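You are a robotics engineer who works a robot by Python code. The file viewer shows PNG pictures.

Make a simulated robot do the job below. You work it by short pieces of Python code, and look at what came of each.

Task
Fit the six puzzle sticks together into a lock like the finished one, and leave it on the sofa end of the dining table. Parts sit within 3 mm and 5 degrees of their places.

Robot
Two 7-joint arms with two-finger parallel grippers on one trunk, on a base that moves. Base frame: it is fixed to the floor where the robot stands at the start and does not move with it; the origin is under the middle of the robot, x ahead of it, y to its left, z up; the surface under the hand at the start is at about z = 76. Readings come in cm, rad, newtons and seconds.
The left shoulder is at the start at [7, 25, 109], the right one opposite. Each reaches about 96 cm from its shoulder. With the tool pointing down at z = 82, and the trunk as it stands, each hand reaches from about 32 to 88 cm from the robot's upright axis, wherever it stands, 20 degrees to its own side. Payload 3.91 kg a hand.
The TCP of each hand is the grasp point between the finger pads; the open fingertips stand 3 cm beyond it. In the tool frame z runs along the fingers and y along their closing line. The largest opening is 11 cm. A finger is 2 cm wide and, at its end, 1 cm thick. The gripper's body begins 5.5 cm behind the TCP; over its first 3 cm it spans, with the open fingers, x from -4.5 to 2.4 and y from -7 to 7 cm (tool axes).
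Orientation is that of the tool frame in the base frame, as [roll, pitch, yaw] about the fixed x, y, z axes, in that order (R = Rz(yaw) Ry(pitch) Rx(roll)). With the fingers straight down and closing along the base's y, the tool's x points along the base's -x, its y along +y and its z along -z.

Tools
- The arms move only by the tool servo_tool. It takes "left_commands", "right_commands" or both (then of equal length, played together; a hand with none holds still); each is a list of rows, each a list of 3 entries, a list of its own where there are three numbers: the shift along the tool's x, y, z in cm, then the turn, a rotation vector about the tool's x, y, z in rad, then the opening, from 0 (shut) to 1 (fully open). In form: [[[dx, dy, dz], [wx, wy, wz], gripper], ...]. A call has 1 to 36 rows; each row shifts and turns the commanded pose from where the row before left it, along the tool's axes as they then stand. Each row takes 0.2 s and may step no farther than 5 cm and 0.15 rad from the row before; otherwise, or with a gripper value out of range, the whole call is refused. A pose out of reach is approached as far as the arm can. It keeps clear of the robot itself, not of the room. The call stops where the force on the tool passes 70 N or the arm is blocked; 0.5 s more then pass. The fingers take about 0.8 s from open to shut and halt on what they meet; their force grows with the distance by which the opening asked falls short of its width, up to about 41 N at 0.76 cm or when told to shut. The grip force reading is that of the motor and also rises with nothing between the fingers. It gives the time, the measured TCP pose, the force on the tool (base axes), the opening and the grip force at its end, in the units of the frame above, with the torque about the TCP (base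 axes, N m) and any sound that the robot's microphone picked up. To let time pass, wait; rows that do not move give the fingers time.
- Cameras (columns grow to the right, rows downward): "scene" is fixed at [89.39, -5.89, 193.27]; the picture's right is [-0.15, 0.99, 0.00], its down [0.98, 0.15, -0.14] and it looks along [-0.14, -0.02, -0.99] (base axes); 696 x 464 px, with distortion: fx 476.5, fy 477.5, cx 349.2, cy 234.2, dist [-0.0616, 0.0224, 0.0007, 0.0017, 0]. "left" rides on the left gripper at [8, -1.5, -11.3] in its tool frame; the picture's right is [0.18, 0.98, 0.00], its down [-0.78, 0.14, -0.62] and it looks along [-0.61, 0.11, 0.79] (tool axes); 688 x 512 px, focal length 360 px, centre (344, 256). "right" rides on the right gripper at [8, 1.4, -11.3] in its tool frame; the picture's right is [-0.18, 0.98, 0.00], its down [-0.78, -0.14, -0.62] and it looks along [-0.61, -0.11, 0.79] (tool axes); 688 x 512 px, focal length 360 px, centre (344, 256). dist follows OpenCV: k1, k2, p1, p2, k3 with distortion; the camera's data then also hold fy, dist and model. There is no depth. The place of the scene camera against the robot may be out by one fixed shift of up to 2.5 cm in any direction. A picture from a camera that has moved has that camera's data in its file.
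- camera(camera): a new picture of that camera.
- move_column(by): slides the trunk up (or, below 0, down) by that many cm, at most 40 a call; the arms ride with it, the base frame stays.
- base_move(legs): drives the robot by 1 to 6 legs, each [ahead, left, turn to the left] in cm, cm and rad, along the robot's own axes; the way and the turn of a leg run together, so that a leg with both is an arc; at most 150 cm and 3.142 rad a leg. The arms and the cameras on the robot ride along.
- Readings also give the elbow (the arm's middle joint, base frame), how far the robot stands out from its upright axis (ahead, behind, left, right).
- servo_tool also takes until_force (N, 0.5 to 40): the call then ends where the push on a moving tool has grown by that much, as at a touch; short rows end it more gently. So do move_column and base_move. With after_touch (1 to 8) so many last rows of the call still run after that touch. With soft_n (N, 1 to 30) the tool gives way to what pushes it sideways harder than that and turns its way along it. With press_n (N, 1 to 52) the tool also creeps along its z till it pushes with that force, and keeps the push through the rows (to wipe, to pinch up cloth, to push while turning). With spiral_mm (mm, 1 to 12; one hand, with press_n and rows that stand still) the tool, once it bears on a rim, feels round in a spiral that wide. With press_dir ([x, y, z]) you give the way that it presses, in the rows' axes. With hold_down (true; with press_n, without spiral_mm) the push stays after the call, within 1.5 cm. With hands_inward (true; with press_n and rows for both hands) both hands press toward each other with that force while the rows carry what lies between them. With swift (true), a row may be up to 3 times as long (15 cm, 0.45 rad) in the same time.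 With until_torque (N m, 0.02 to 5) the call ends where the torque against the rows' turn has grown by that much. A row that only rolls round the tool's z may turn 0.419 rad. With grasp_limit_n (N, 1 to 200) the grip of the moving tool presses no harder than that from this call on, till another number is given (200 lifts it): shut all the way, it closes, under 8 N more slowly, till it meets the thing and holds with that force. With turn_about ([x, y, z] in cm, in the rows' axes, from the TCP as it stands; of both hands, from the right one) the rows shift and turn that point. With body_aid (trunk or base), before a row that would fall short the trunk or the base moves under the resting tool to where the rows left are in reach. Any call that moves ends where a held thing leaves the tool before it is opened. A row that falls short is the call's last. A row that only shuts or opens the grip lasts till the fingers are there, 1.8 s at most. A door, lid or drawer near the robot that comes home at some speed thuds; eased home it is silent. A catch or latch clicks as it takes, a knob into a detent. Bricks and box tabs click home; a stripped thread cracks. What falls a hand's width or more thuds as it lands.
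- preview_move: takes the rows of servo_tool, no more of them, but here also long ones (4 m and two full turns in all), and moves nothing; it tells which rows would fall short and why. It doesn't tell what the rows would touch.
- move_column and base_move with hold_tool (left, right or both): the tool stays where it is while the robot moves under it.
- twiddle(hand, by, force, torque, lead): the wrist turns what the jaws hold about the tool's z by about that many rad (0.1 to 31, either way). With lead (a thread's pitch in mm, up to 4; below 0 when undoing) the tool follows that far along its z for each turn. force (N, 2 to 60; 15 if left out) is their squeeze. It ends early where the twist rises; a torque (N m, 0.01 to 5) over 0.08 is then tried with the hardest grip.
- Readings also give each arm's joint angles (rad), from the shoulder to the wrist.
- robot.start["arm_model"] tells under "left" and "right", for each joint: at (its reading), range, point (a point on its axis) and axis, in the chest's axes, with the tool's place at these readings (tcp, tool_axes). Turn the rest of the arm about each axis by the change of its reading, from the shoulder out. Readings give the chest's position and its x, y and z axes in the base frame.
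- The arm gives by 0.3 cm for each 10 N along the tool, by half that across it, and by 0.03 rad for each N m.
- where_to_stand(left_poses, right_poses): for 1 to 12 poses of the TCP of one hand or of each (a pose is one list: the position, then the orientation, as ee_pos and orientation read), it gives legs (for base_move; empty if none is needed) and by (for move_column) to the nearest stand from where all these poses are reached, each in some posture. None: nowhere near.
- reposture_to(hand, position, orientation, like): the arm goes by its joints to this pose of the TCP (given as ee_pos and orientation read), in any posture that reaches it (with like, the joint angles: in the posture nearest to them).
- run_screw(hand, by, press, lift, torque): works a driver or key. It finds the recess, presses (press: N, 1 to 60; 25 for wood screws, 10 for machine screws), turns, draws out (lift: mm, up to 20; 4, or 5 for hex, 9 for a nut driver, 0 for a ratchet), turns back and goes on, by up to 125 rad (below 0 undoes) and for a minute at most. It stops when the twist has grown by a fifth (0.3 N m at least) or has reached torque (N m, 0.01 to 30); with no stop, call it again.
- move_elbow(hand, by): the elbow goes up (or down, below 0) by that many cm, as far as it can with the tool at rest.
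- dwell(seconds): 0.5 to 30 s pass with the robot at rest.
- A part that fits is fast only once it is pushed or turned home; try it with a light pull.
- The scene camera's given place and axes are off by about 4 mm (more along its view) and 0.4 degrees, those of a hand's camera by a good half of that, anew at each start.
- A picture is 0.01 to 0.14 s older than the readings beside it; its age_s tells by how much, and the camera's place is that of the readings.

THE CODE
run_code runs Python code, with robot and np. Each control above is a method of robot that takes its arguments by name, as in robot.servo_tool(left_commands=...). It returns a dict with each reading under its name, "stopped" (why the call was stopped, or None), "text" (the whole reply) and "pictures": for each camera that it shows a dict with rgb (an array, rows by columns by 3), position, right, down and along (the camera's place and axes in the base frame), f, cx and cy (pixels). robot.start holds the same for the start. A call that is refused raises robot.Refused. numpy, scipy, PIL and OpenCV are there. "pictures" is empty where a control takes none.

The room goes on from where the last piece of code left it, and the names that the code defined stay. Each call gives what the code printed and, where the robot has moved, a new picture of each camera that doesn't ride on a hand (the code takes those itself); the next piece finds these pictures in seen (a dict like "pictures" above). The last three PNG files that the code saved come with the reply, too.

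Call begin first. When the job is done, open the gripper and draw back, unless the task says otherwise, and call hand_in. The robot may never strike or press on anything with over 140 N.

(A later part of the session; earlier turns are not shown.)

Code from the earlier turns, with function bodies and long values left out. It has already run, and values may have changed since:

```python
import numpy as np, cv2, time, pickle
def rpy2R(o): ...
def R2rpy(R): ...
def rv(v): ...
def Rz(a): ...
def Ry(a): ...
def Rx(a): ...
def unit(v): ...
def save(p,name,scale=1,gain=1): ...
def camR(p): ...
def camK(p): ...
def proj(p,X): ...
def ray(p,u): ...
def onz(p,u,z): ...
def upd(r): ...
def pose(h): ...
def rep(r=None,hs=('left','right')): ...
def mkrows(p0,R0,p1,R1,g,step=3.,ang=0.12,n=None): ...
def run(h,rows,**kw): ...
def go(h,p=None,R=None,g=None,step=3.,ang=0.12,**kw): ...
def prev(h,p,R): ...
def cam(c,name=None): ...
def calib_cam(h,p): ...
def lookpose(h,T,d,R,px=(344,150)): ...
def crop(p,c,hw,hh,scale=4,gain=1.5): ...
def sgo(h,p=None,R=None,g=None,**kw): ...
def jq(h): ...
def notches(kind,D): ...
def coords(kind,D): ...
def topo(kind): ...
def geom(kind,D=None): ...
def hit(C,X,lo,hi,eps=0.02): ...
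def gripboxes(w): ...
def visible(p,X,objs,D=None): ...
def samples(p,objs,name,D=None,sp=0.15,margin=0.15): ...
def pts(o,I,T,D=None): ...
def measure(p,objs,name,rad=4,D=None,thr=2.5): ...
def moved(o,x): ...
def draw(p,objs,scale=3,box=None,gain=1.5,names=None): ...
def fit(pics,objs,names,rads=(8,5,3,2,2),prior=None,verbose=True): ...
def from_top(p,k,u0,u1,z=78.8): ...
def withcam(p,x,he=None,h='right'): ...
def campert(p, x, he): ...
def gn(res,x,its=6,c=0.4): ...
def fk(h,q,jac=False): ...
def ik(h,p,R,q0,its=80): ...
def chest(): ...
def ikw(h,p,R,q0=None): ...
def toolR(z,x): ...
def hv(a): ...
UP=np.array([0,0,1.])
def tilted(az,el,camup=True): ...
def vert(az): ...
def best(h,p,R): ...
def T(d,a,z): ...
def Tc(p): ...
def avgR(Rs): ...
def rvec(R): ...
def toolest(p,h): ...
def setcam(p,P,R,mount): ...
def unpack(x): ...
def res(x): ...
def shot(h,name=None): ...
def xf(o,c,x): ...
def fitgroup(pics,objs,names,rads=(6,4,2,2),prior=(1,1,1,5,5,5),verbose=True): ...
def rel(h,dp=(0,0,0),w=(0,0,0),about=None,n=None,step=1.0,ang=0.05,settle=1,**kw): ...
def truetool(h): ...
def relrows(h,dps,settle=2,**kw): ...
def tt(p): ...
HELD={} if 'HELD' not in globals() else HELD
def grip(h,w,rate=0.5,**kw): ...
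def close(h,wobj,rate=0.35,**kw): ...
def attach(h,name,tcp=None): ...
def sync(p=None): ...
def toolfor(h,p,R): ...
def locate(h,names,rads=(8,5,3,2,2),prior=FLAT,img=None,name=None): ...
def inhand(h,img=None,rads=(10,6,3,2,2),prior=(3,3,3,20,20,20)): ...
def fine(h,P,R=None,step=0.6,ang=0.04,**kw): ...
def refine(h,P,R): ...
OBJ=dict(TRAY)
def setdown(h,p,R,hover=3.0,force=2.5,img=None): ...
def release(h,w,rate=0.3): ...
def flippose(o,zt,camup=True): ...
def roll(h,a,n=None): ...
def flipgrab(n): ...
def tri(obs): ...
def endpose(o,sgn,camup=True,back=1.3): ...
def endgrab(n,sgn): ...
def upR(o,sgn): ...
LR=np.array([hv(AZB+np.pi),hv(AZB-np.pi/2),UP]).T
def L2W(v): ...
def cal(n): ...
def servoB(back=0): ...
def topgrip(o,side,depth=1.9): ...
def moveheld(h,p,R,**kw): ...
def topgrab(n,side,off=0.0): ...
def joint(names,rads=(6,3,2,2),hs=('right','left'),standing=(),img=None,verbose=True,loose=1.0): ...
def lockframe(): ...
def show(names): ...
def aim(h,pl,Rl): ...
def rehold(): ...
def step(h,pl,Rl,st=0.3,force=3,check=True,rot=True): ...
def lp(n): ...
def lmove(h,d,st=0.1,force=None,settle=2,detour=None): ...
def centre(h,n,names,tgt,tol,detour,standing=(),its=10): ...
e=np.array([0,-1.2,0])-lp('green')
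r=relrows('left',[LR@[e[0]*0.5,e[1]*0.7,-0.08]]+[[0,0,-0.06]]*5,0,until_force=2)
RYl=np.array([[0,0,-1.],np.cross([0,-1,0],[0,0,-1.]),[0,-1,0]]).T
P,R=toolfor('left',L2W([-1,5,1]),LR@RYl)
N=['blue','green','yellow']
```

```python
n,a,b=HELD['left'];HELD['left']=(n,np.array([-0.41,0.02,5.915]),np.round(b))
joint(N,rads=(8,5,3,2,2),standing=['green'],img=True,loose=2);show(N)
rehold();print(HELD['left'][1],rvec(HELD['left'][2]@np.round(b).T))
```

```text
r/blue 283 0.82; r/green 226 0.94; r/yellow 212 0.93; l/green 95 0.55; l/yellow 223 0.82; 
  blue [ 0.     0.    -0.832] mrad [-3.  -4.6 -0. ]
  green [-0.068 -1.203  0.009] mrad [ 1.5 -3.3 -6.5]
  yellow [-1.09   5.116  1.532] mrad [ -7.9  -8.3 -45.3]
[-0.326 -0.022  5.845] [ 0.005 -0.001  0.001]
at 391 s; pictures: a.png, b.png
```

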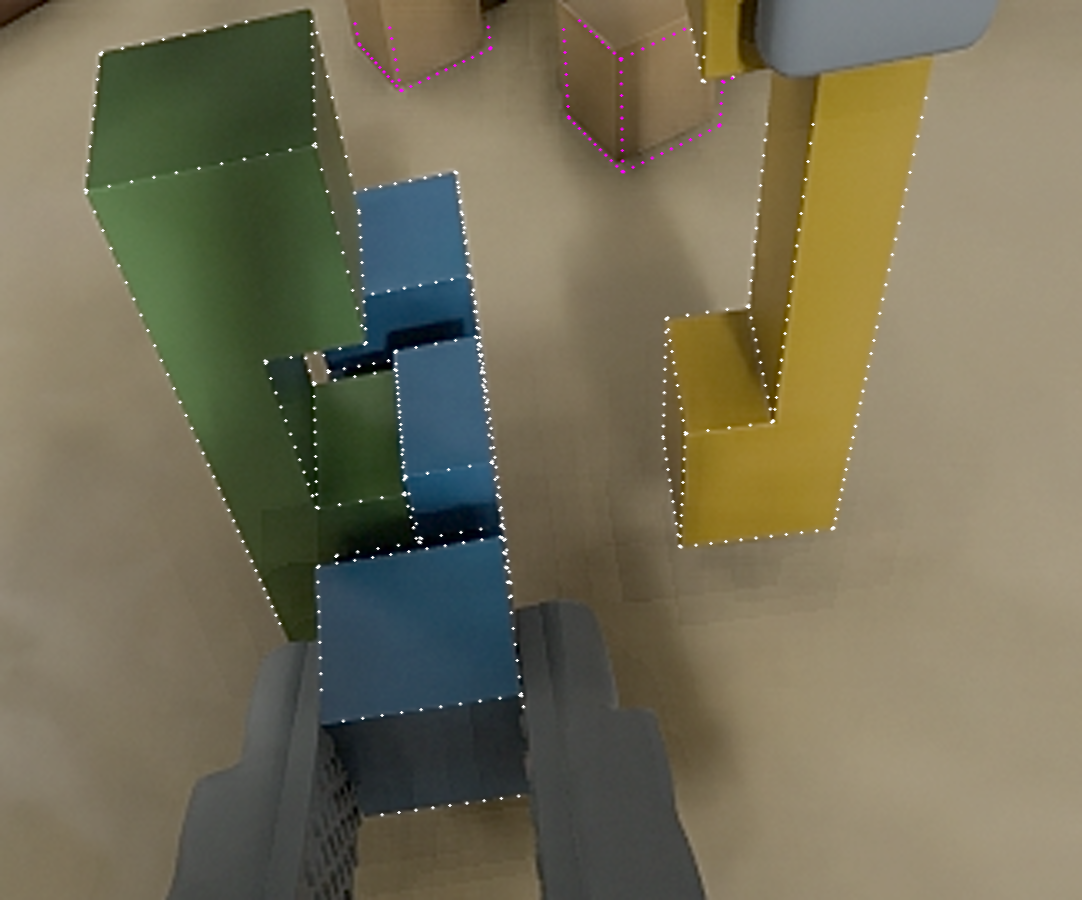

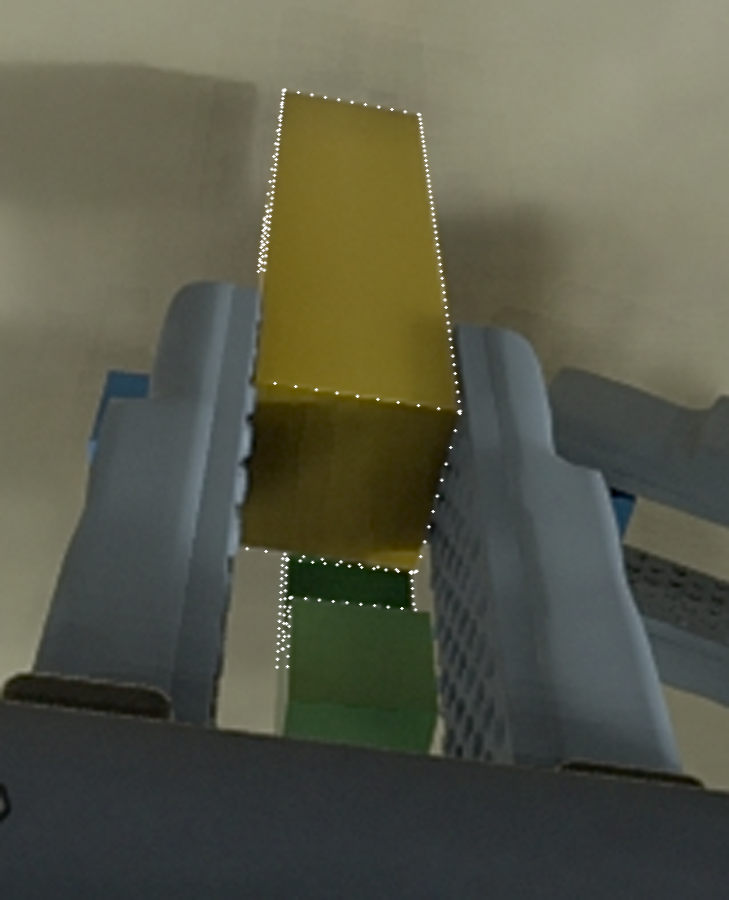

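```python
step('left',[0,4.0,0.5],RYl);joint(N,standing=['green']);show(N)
step('left',[0,2.8,0.22],RYl,st=0.2);joint(N,standing=['green'],img=True);show(N)
```

```text
F [0.0, -0.2, -0.3] [0.1, 0.0, 0.0]
r/blue 279 0.82; r/green 226 0.94; r/yellow 237 0.90; l/blue 52 0.98; l/green 33 0.88; l/yellow 205 0.75; 
  blue [ 0.     0.    -0.808] mrad [-2.6 -3.7 -0. ]
  green [-0.041 -1.199  0.044] mrad [ 1.3 -2.2 -4.7]
  yellow [0.057 4.054 0.516] mrad [2.  0.1 0.9]
F [-0.5, -0.4, -0.2] [0.5, 0.1, 0.3]
r/blue 279 0.87; r/green 226 0.93; r/yellow 198 0.95; l/blue 63 1.00; l/green 27 1.00; l/yellow 222 0.85; 
  blue [ 0.     0.    -0.839] mrad [-3.9 -4.4 -0. ]
  green [-0.054 -1.192  0.013] mrad [ 0.5 -2.3 -5.2]
  yellow [0.03  2.705 0.256] mrad [ 4.5 -2.9  0.7]
at 395 s; pictures: scene, a.png, b.png
```

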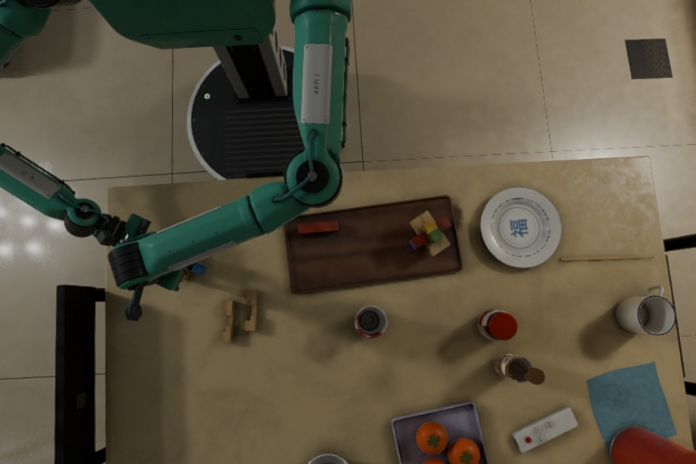

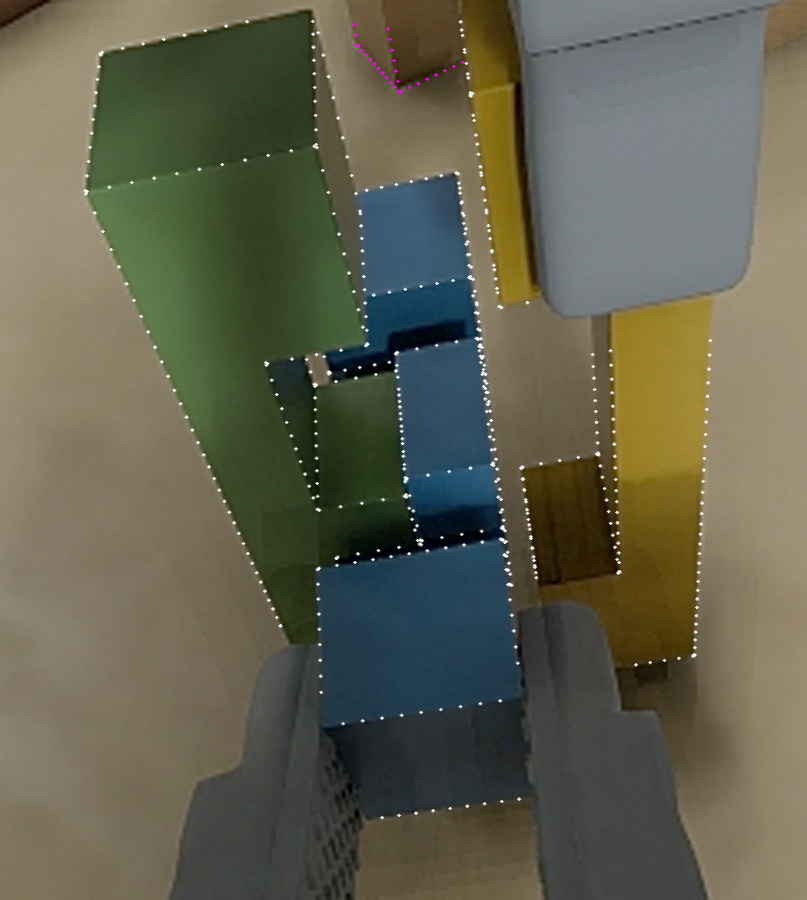

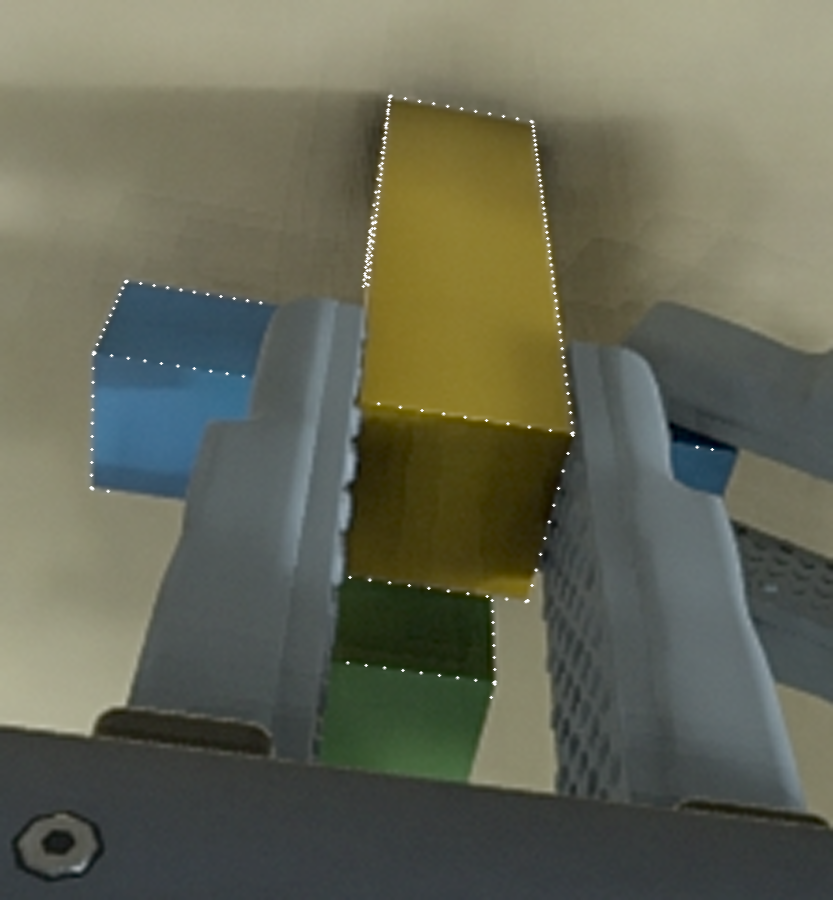

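```python
r=lmove('left',[-0.02,-0.7,-0.05],0.15,force=3);print(r['left_ft_force'],r['right_ft_force']);joint(N,standing=['green']);show(N)
e=np.array([-0.02,1.4,0.2])-lp('yellow');e[0]*=0.6
r=lmove('left',e,0.15,force=3);print(r['left_ft_force'],r['right_ft_force']);joint(N,standing=['green'],img=True);show(N)
```

```text
[0.1, 0.2, 0.2] [0.7, -0.1, -0.2]
r/blue 219 0.81; r/green 223 0.92; r/yellow 119 0.92; l/blue 86 0.94; l/green 31 0.90; l/yellow 222 0.88; 
  blue [ 0.     0.    -0.829] mrad [-1.8 -4.6 -0. ]
  green [-0.054 -1.193  0.026] mrad [  1.4  -2.7 -11.2]
  yellow [-0.062  2.035  0.165] mrad [ 2.8 -3.5 -1.8]
[0.2, -0.4, 0.0] [0.1, 0.0, 0.6]
r/blue 195 0.83; r/green 205 0.93; r/yellow 105 0.93; l/blue 114 0.89; l/green 28 0.96; l/yellow 207 0.87; 
  blue [ 0.     0.    -0.835] mrad [-0.9 -3.6 -0. ]
  green [-0.054 -1.192  0.025] mrad [  2.4  -1.4 -15.3]
  yellow [0.016 1.461 0.199] mrad [ 1.4 -2.5 -3.1]
at 399 s; pictures: scene, a.png, b.png
```

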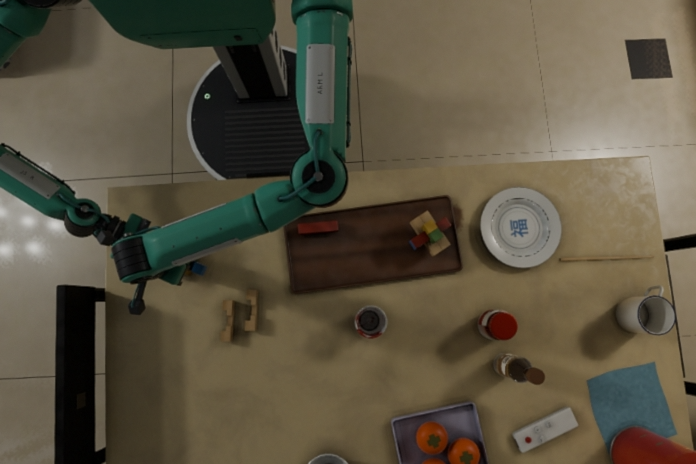

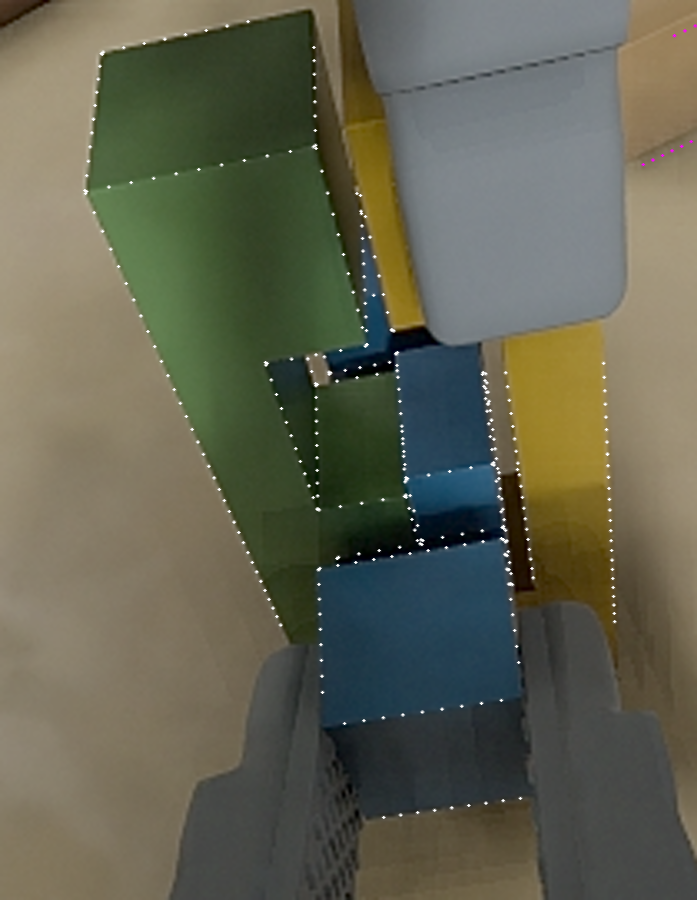

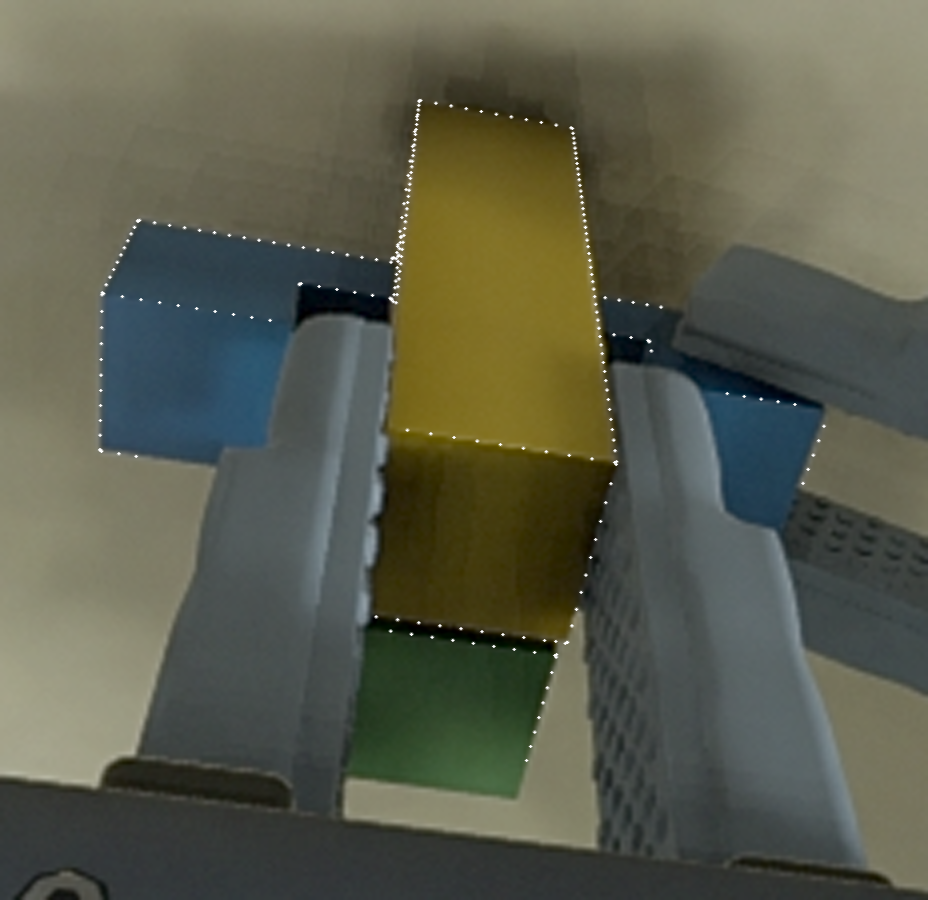

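```python
r=lmove('left',[-0.03,-0.22,-0.05],0.12,force=3);joint(N,standing=['green']);show(N)
ok=centre('left','yellow',N,[-0.025,1.2,0.13],[0.03,0.035,0.09],[0,0.15,0],standing=['green'],its=6)
show(N)
r=relrows('left',[[0,0,-0.06]]*5,0,until_force=2);print(r['left_ft_force'],r['right_ft_force']);joint(N,standing=['green'],img=True);show(N)
```

```text
r/blue 194 0.85; r/green 176 0.93; r/yellow 66 0.91; l/blue 131 0.97; l/green 14 1.00; l/yellow 203 0.87; 
  blue [ 0.     0.    -0.829] mrad [-1.5 -2.3 -0. ]
  green [-0.037 -1.187  0.029] mrad [  2.6  -1.4 -15. ]
  yellow [-0.034  1.214  0.191] mrad [ 2.5 -2.9 -0.6]
  blue [ 0.     0.    -0.829] mrad [-1.5 -2.3 -0. ]
  green [-0.037 -1.187  0.029] mrad [  2.6  -1.4 -15. ]
  yellow [-0.034  1.214  0.191] mrad [ 2.5 -2.9 -0.6]
STOP stopped in row 5 (left hand): the force on the tool changed by as much as was asked; the commanded pose now lies on the row's line, as far along as the tool got
[-0.1, 0.0, 0.9] [-0.2, 0.0, -0.1]
r/blue 183 0.84; r/green 168 0.95; r/yellow 63 0.87; l/blue 124 0.88; l/green 27 0.67; l/yellow 202 0.88; 
  blue [ 0.     0.    -0.839] mrad [-1.3 -3.  -0. ]
  green [-0.041 -1.178  0.012] mrad [  1.5  -1.4 -18.2]
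  yellow [-0.05   1.222  0.048] mrad [ 1.8 -2.7 -0.9]
at 401 s; pictures: scene, a.png, b.png
```

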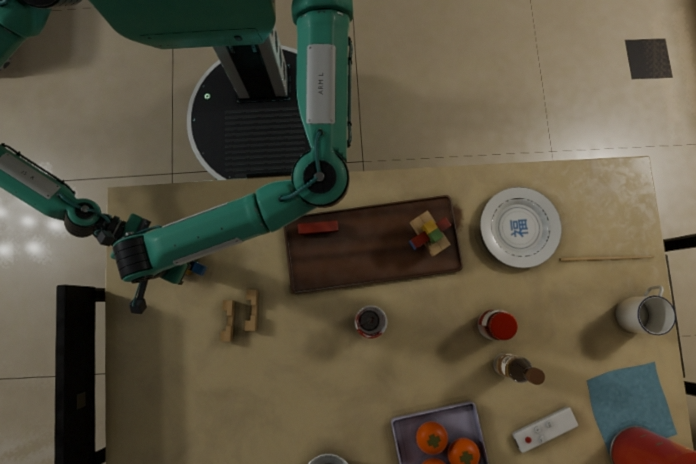

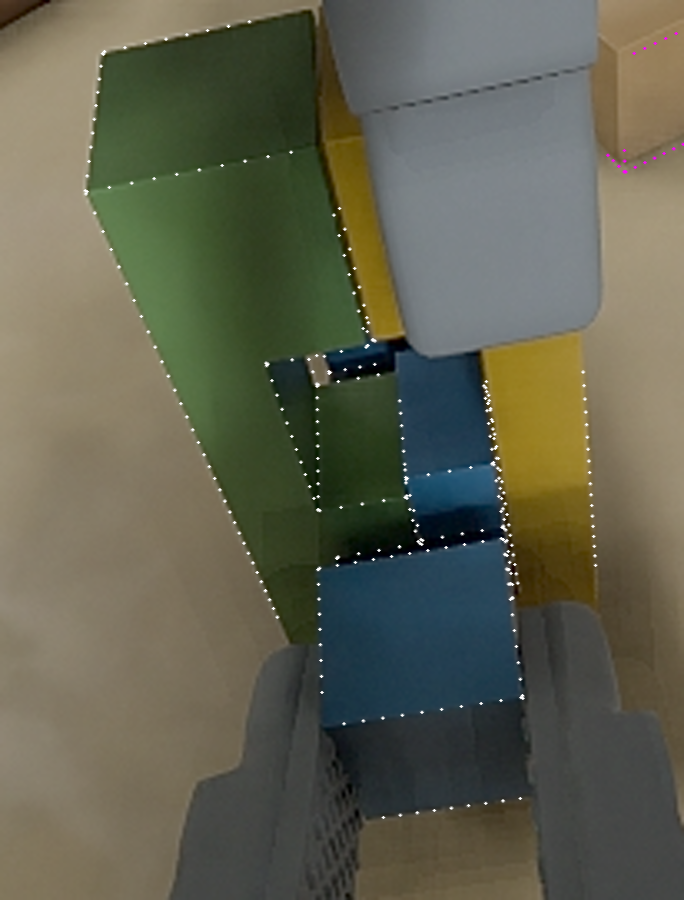

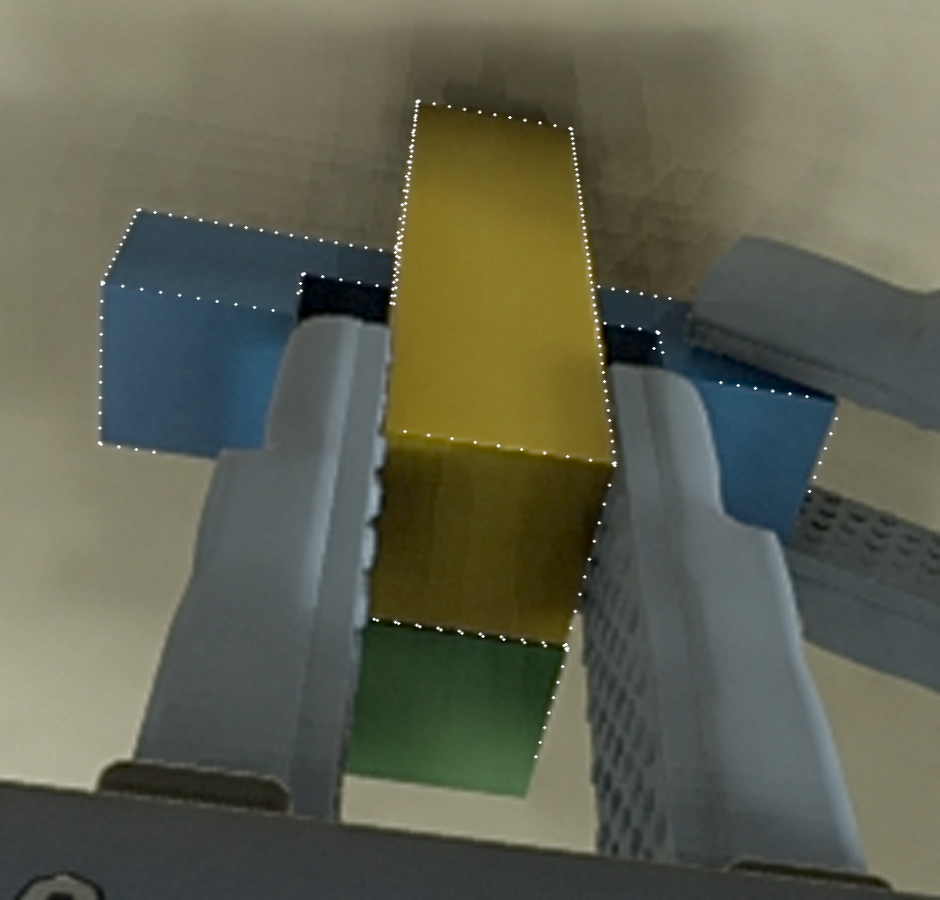

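```python
release('left',3.6,0.2)
rel('left',[0,0,3.5],step=0.5)
S=['green','yellow']
joint(N,standing=S,img=True);show(N)
lmove('left',[-8,0,5],1.5)
def woodgrip(o,side):
    c=o['R'][:,2].copy();c[2]=0;R=toolR(-UP,unit(c)*side);P=o['p'].copy();P[2]=76+0.35+3;return P,R
P,R=woodgrip(OBJ['w1'],-1)
sgo('left',T(30,36,96),vert(0.7),g=1.0);print(ikw('left',P,R))
sgo('left',P+[0,0,10],R);print(jq('left'))
sgo('left',P+[0,0,4],R,step=1.5)
locate('left',['w1','w2'],img='c.png')
```

```text
r/blue 205 0.77; r/green 174 0.93; r/yellow 121 0.99; l/blue 214 0.93; l/green 98 0.84; l/yellow 274 0.95; 
  blue [ 0.     0.    -0.866] mrad [-1.2 -1.4 -0. ]
  green [-0.002 -1.175  0.005] mrad [ 1.5 -4.  -6.7]
  yellow [-0.042  1.225  0.02 ] mrad [-0.4  1.5  5. ]
(array([ 1.353,  0.198, -1.657,  1.067, -1.698,  1.356,  2.394]), np.float64(1.345787158063241e-15), np.float64(0.5994727315730508), array([ 66.022,  -6.018, 106.485]))
[ 1.419  0.248 -1.496  1.194 -1.723  1.553  2.44 ]
w1 n 336 med 0.12 inl 0.96 p [ 95.041 -27.513  77.132] rpy [ 1.571 -0.001  0.138] sd [0.006 0.009 0.02  0.001 0.001 0.002]
w2 n 308 med 0.16 inl 0.99 p [ 98.37  -32.796  77.111] rpy [1.574 0.    0.126] sd [0.01  0.018 0.024 0.001 0.001 0.003]
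at 413 s; pictures: scene, a.png, b.png, c.png
```

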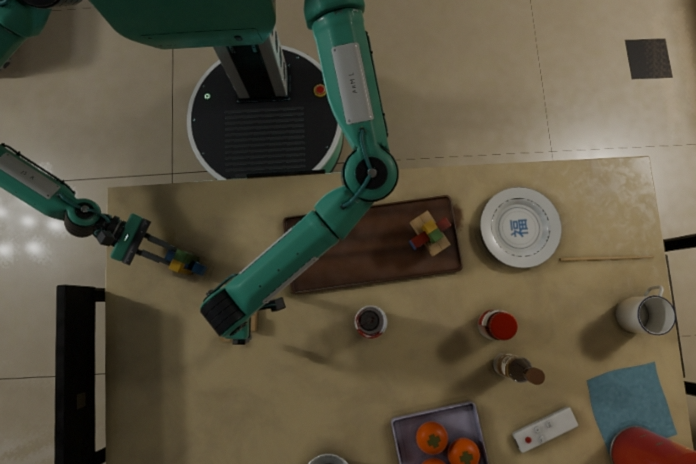

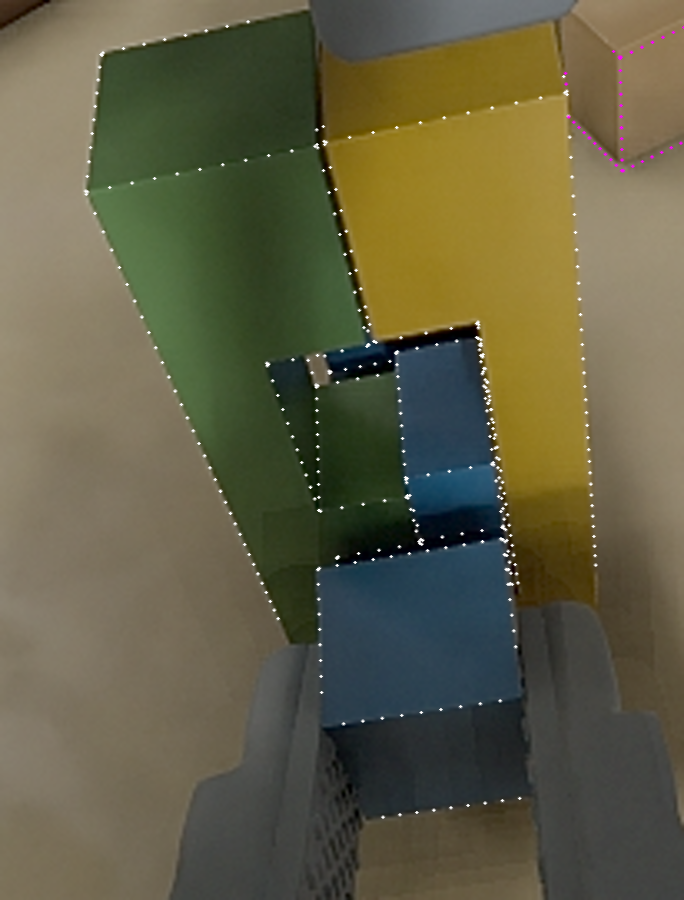

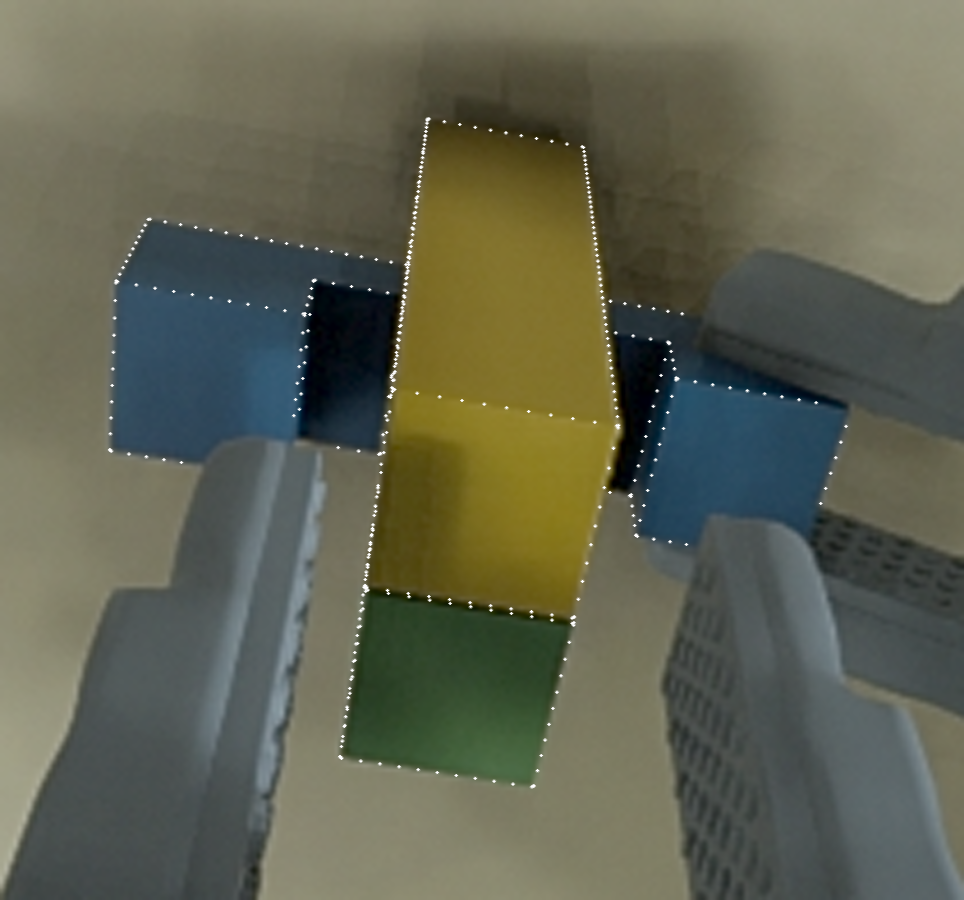

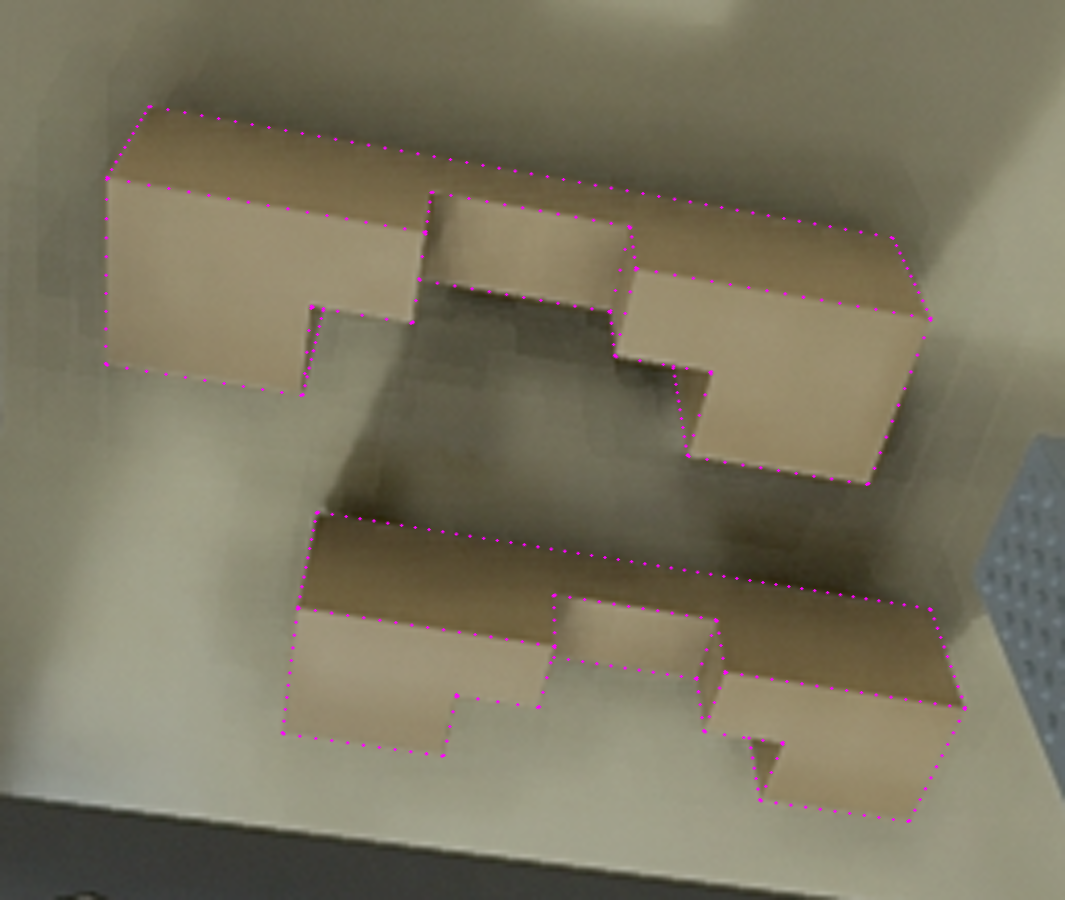

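```python
def woodgrab(n,side):
    o=OBJ[n];P,R=woodgrip(o,side);P=P-o['R'][:,2]*0.15
    refine('left',P+[0,0,2.8],R)
    r=rel('left',[0,0,-2.8],step=0.4,until_force=4)
    p=locate('left',[n],prior=[1,1,1,1000,1000,3]);print('offset in tool',p['tcp'][1].T@(OBJ[n]['p']-p['tcp'][0]))
    r=close('left',9.6,rate=0.25);rep(r,['left']);attach('left',n,p['tcp']);inhand('left')
    rel('left',[0,0,1.5],step=0.4);inhand('left')
    rel('left',[0,0,12],step=1.5);inhand('left','c.png');print(HELD['left'][1],rvec(HELD['left'][2]@np.round(HELD['left'][2]).T))
woodgrab('w1',-1)
def woodR(s):
    c=np.array([-s,0,0.]);b=np.array([0,0,1.]);return np.array([np.cross(b,c),b,c]).T
P,R=toolfor('left',L2W([-3.0,0,9]),LR@woodR(-1));sgo('left',P,R,step=1.5)
N=['blue','green','yellow','w1']
joint(N,standing=S,img=True);show(N)
```

```text
w1 n 333 med 0.15 inl 0.97 p [ 94.985 -27.573  77.068] rpy [ 1.571 -0.001  0.138] sd [0.005 0.009 0.014 0.001 0.001 0.002]
offset in tool [-0.196  0.01   2.274]
left p [94.97, -27.35, 79.35] o [-3.14, -0.001, 1.716] F [0.0, -0.3, 0.0] M [0.02, 0.0, 0.02] w 9.52 gf 40.1
w1 n 277 med 0.16 inl 0.96 p [ 94.945 -27.571  77.111] rpy [ 1.577 -0.005  0.149] sd [0.01  0.019 0.034 0.005 0.006 0.004]
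 inhand shift [-0.037  0.002  0.017] rot mrad [-8.598  0.781 -2.632]
w1 n 289 med 0.18 inl 0.93 p [ 94.981 -27.507  78.677] rpy [ 1.584 -0.01   0.15 ] sd [0.009 0.019 0.034 0.004 0.006 0.004]
 inhand shift [-0.024  0.007  0.038] rot mrad [-4.212  7.606 -2.108]
w1 n 278 med 0.30 inl 0.80 p [ 94.945 -27.658  90.778] rpy [ 1.591 -0.001  0.15 ] sd [0.01  0.018 0.033 0.005 0.006 0.004]
 inhand shift [-0.004  0.013  0.012] rot mrad [8.101 7.5   1.803]
[-0.261  0.031  2.341] [-0.004  0.019 -0.005]
r/blue 207 0.84; r/green 184 0.74; r/yellow 138 0.86; l/blue 216 0.96; l/green 108 0.88; l/yellow 102 0.99; l/w1 300 0.87; 
  blue [ 0.     0.    -0.874] mrad [ 0.1 -2.6  0. ]
  green [-0.006 -1.174  0.014] mrad [ 0.2 -0.1 -6.3]
  yellow [-0.043  1.206  0.019] mrad [-1.6  0.3 -0.2]
  w1 [-3.222  0.081  8.915] mrad [  0.2  -6.1 -10.1]
at 425 s; pictures: scene, c.png, a.png, b.png
```

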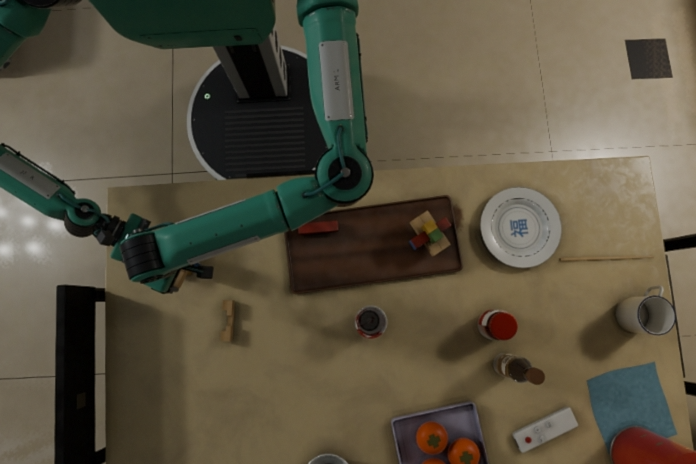

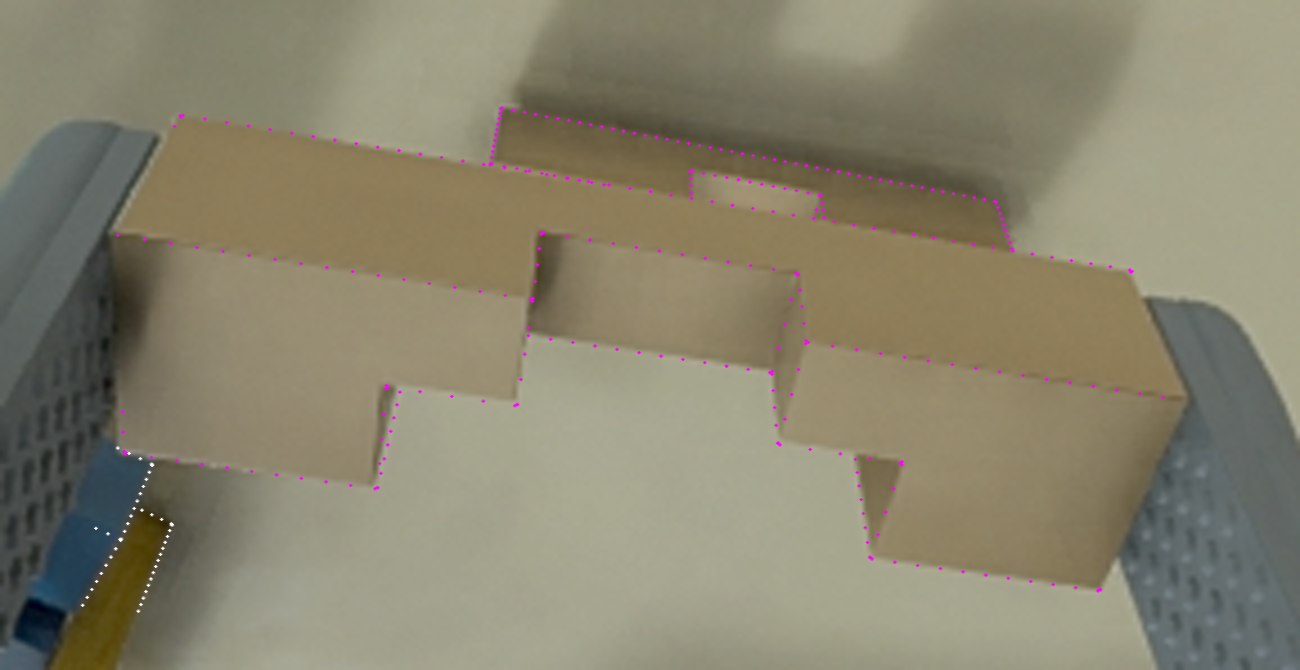

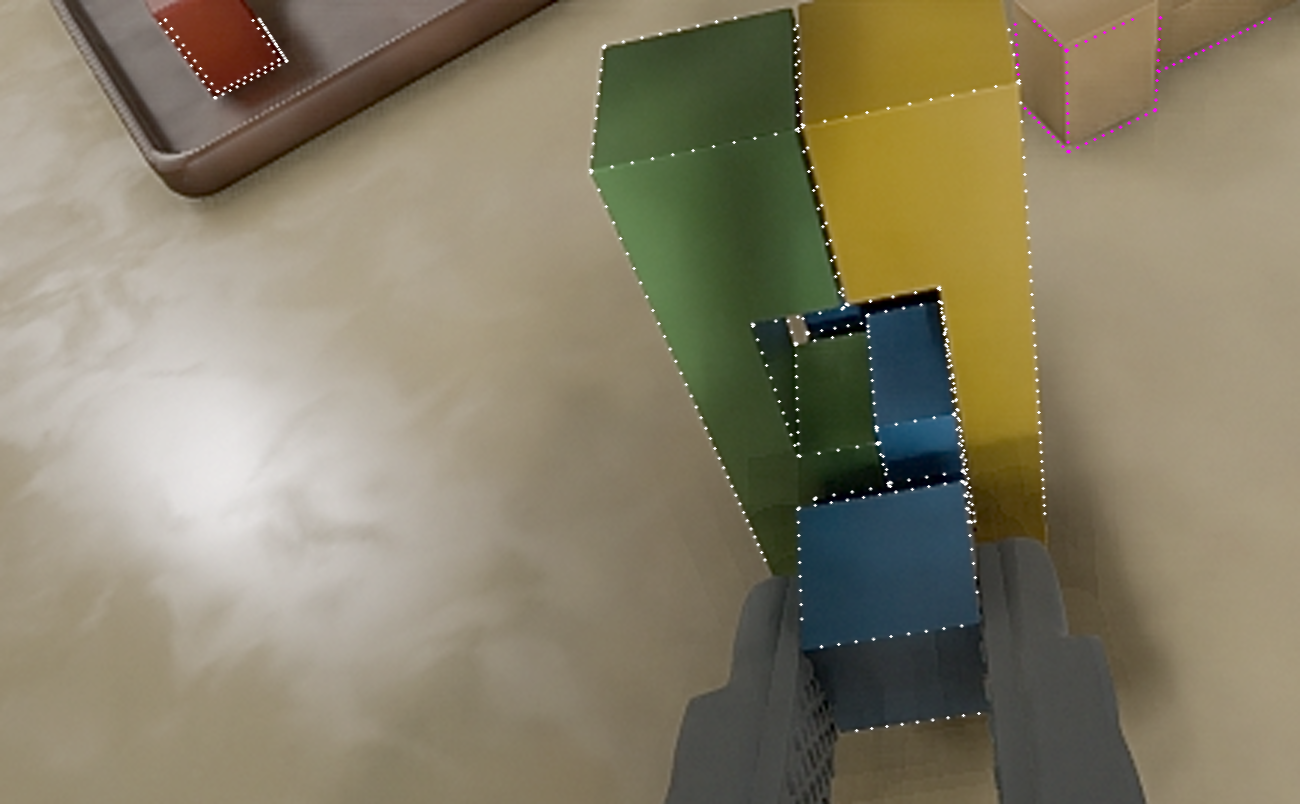

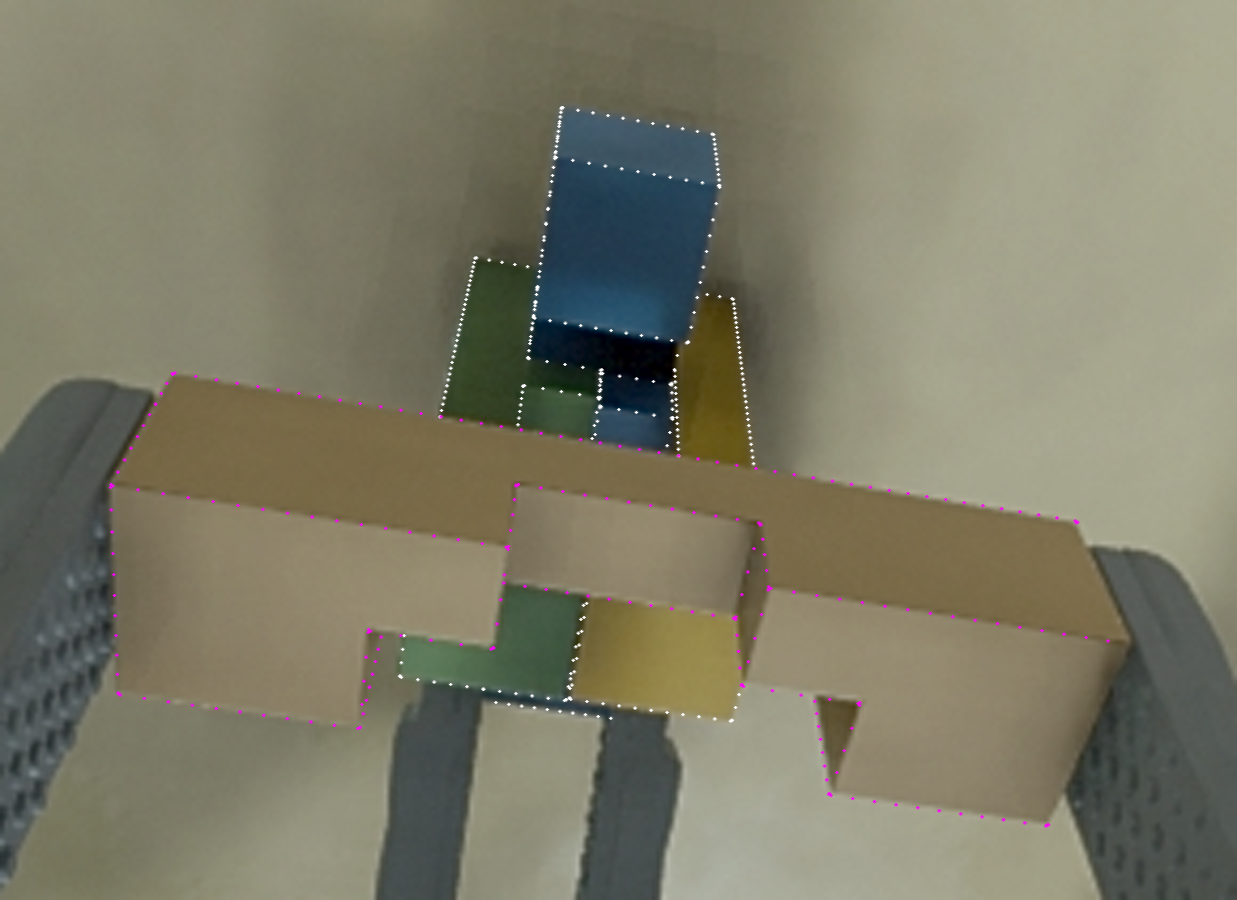

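```python
def pairy(): return (lp('green')[1]+lp('yellow')[1])/2
step('left',[-1.5,pairy(),6.9],woodR(-1));joint(N,standing=S);show(N)
step('left',[-1.5,pairy(),6.3],woodR(-1));joint(N,standing=S);show(N)
ok=centre('left','w1',N,[-1.5,pairy(),6.2],[0.1,0.025,0.09],[0,0,0.2],standing=S)
joint(N,standing=S,img=True);show(N);print(ok)
```

```text
F [-0.4, 0.4, 0.1] [0.7, -0.1, 0.6]
r/blue 203 0.83; r/green 184 0.87; r/yellow 139 0.89; r/w1 16 0.50; l/blue 215 0.86; l/green 131 0.89; l/yellow 118 0.88; l/w1 300 0.82; 
  blue [ 0.    0.   -0.87] mrad [ 1.9 -1.3  0. ]
  green [ 0.001 -1.179  0.009] mrad [  3.2  -1.6 -14.9]
  yellow [-0.02   1.198  0.014] mrad [-1.5 -2.4  9.4]
  w1 [-1.487 -0.06   6.821] mrad [ 4.7 -2.5 -1.9]
F [-0.6, 0.4, -1.2] [0.2, -0.8, 0.2]
r/blue 207 0.82; r/green 189 0.92; r/yellow 139 0.91; r/w1 23 0.78; l/blue 211 0.91; l/green 118 0.92; l/yellow 110 0.90; l/w1 301 0.89; 
  blue [ 0.     0.    -0.888] mrad [ 3.1 -1.5  0. ]
  green [ 0.005 -1.18  -0.   ] mrad [  3.9  -1.9 -16.2]
  yellow [-0.02   1.204  0.007] mrad [-1.4 -1.1  5.4]
  w1 [-1.485  0.072  6.311] mrad [-1.2  3.3  6.5]
0 [-1.438 -0.023  6.246]
1 [-1.565 -0.056  6.181]
2 [-1.488  0.001  6.156]
r/blue 201 0.79; r/green 186 0.89; r/yellow 140 0.90; r/w1 21 0.86; l/blue 212 0.97; l/green 120 0.94; l/yellow 109 0.86; l/w1 276 0.90; 
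  blue [ 0.     0.    -0.883] mrad [ 2.3 -1.6  0. ]
  green [ 0.004 -1.18   0.006] mrad [  3.   -1.4 -16.3]
  yellow [-0.022  1.204  0.011] mrad [-1.8 -1.3  3.9]
  w1 [-1.49   0.001  6.16 ] mrad [-0.7  4.2  8.6]
True
at 431 s; pictures: scene, a.png, b.png
```

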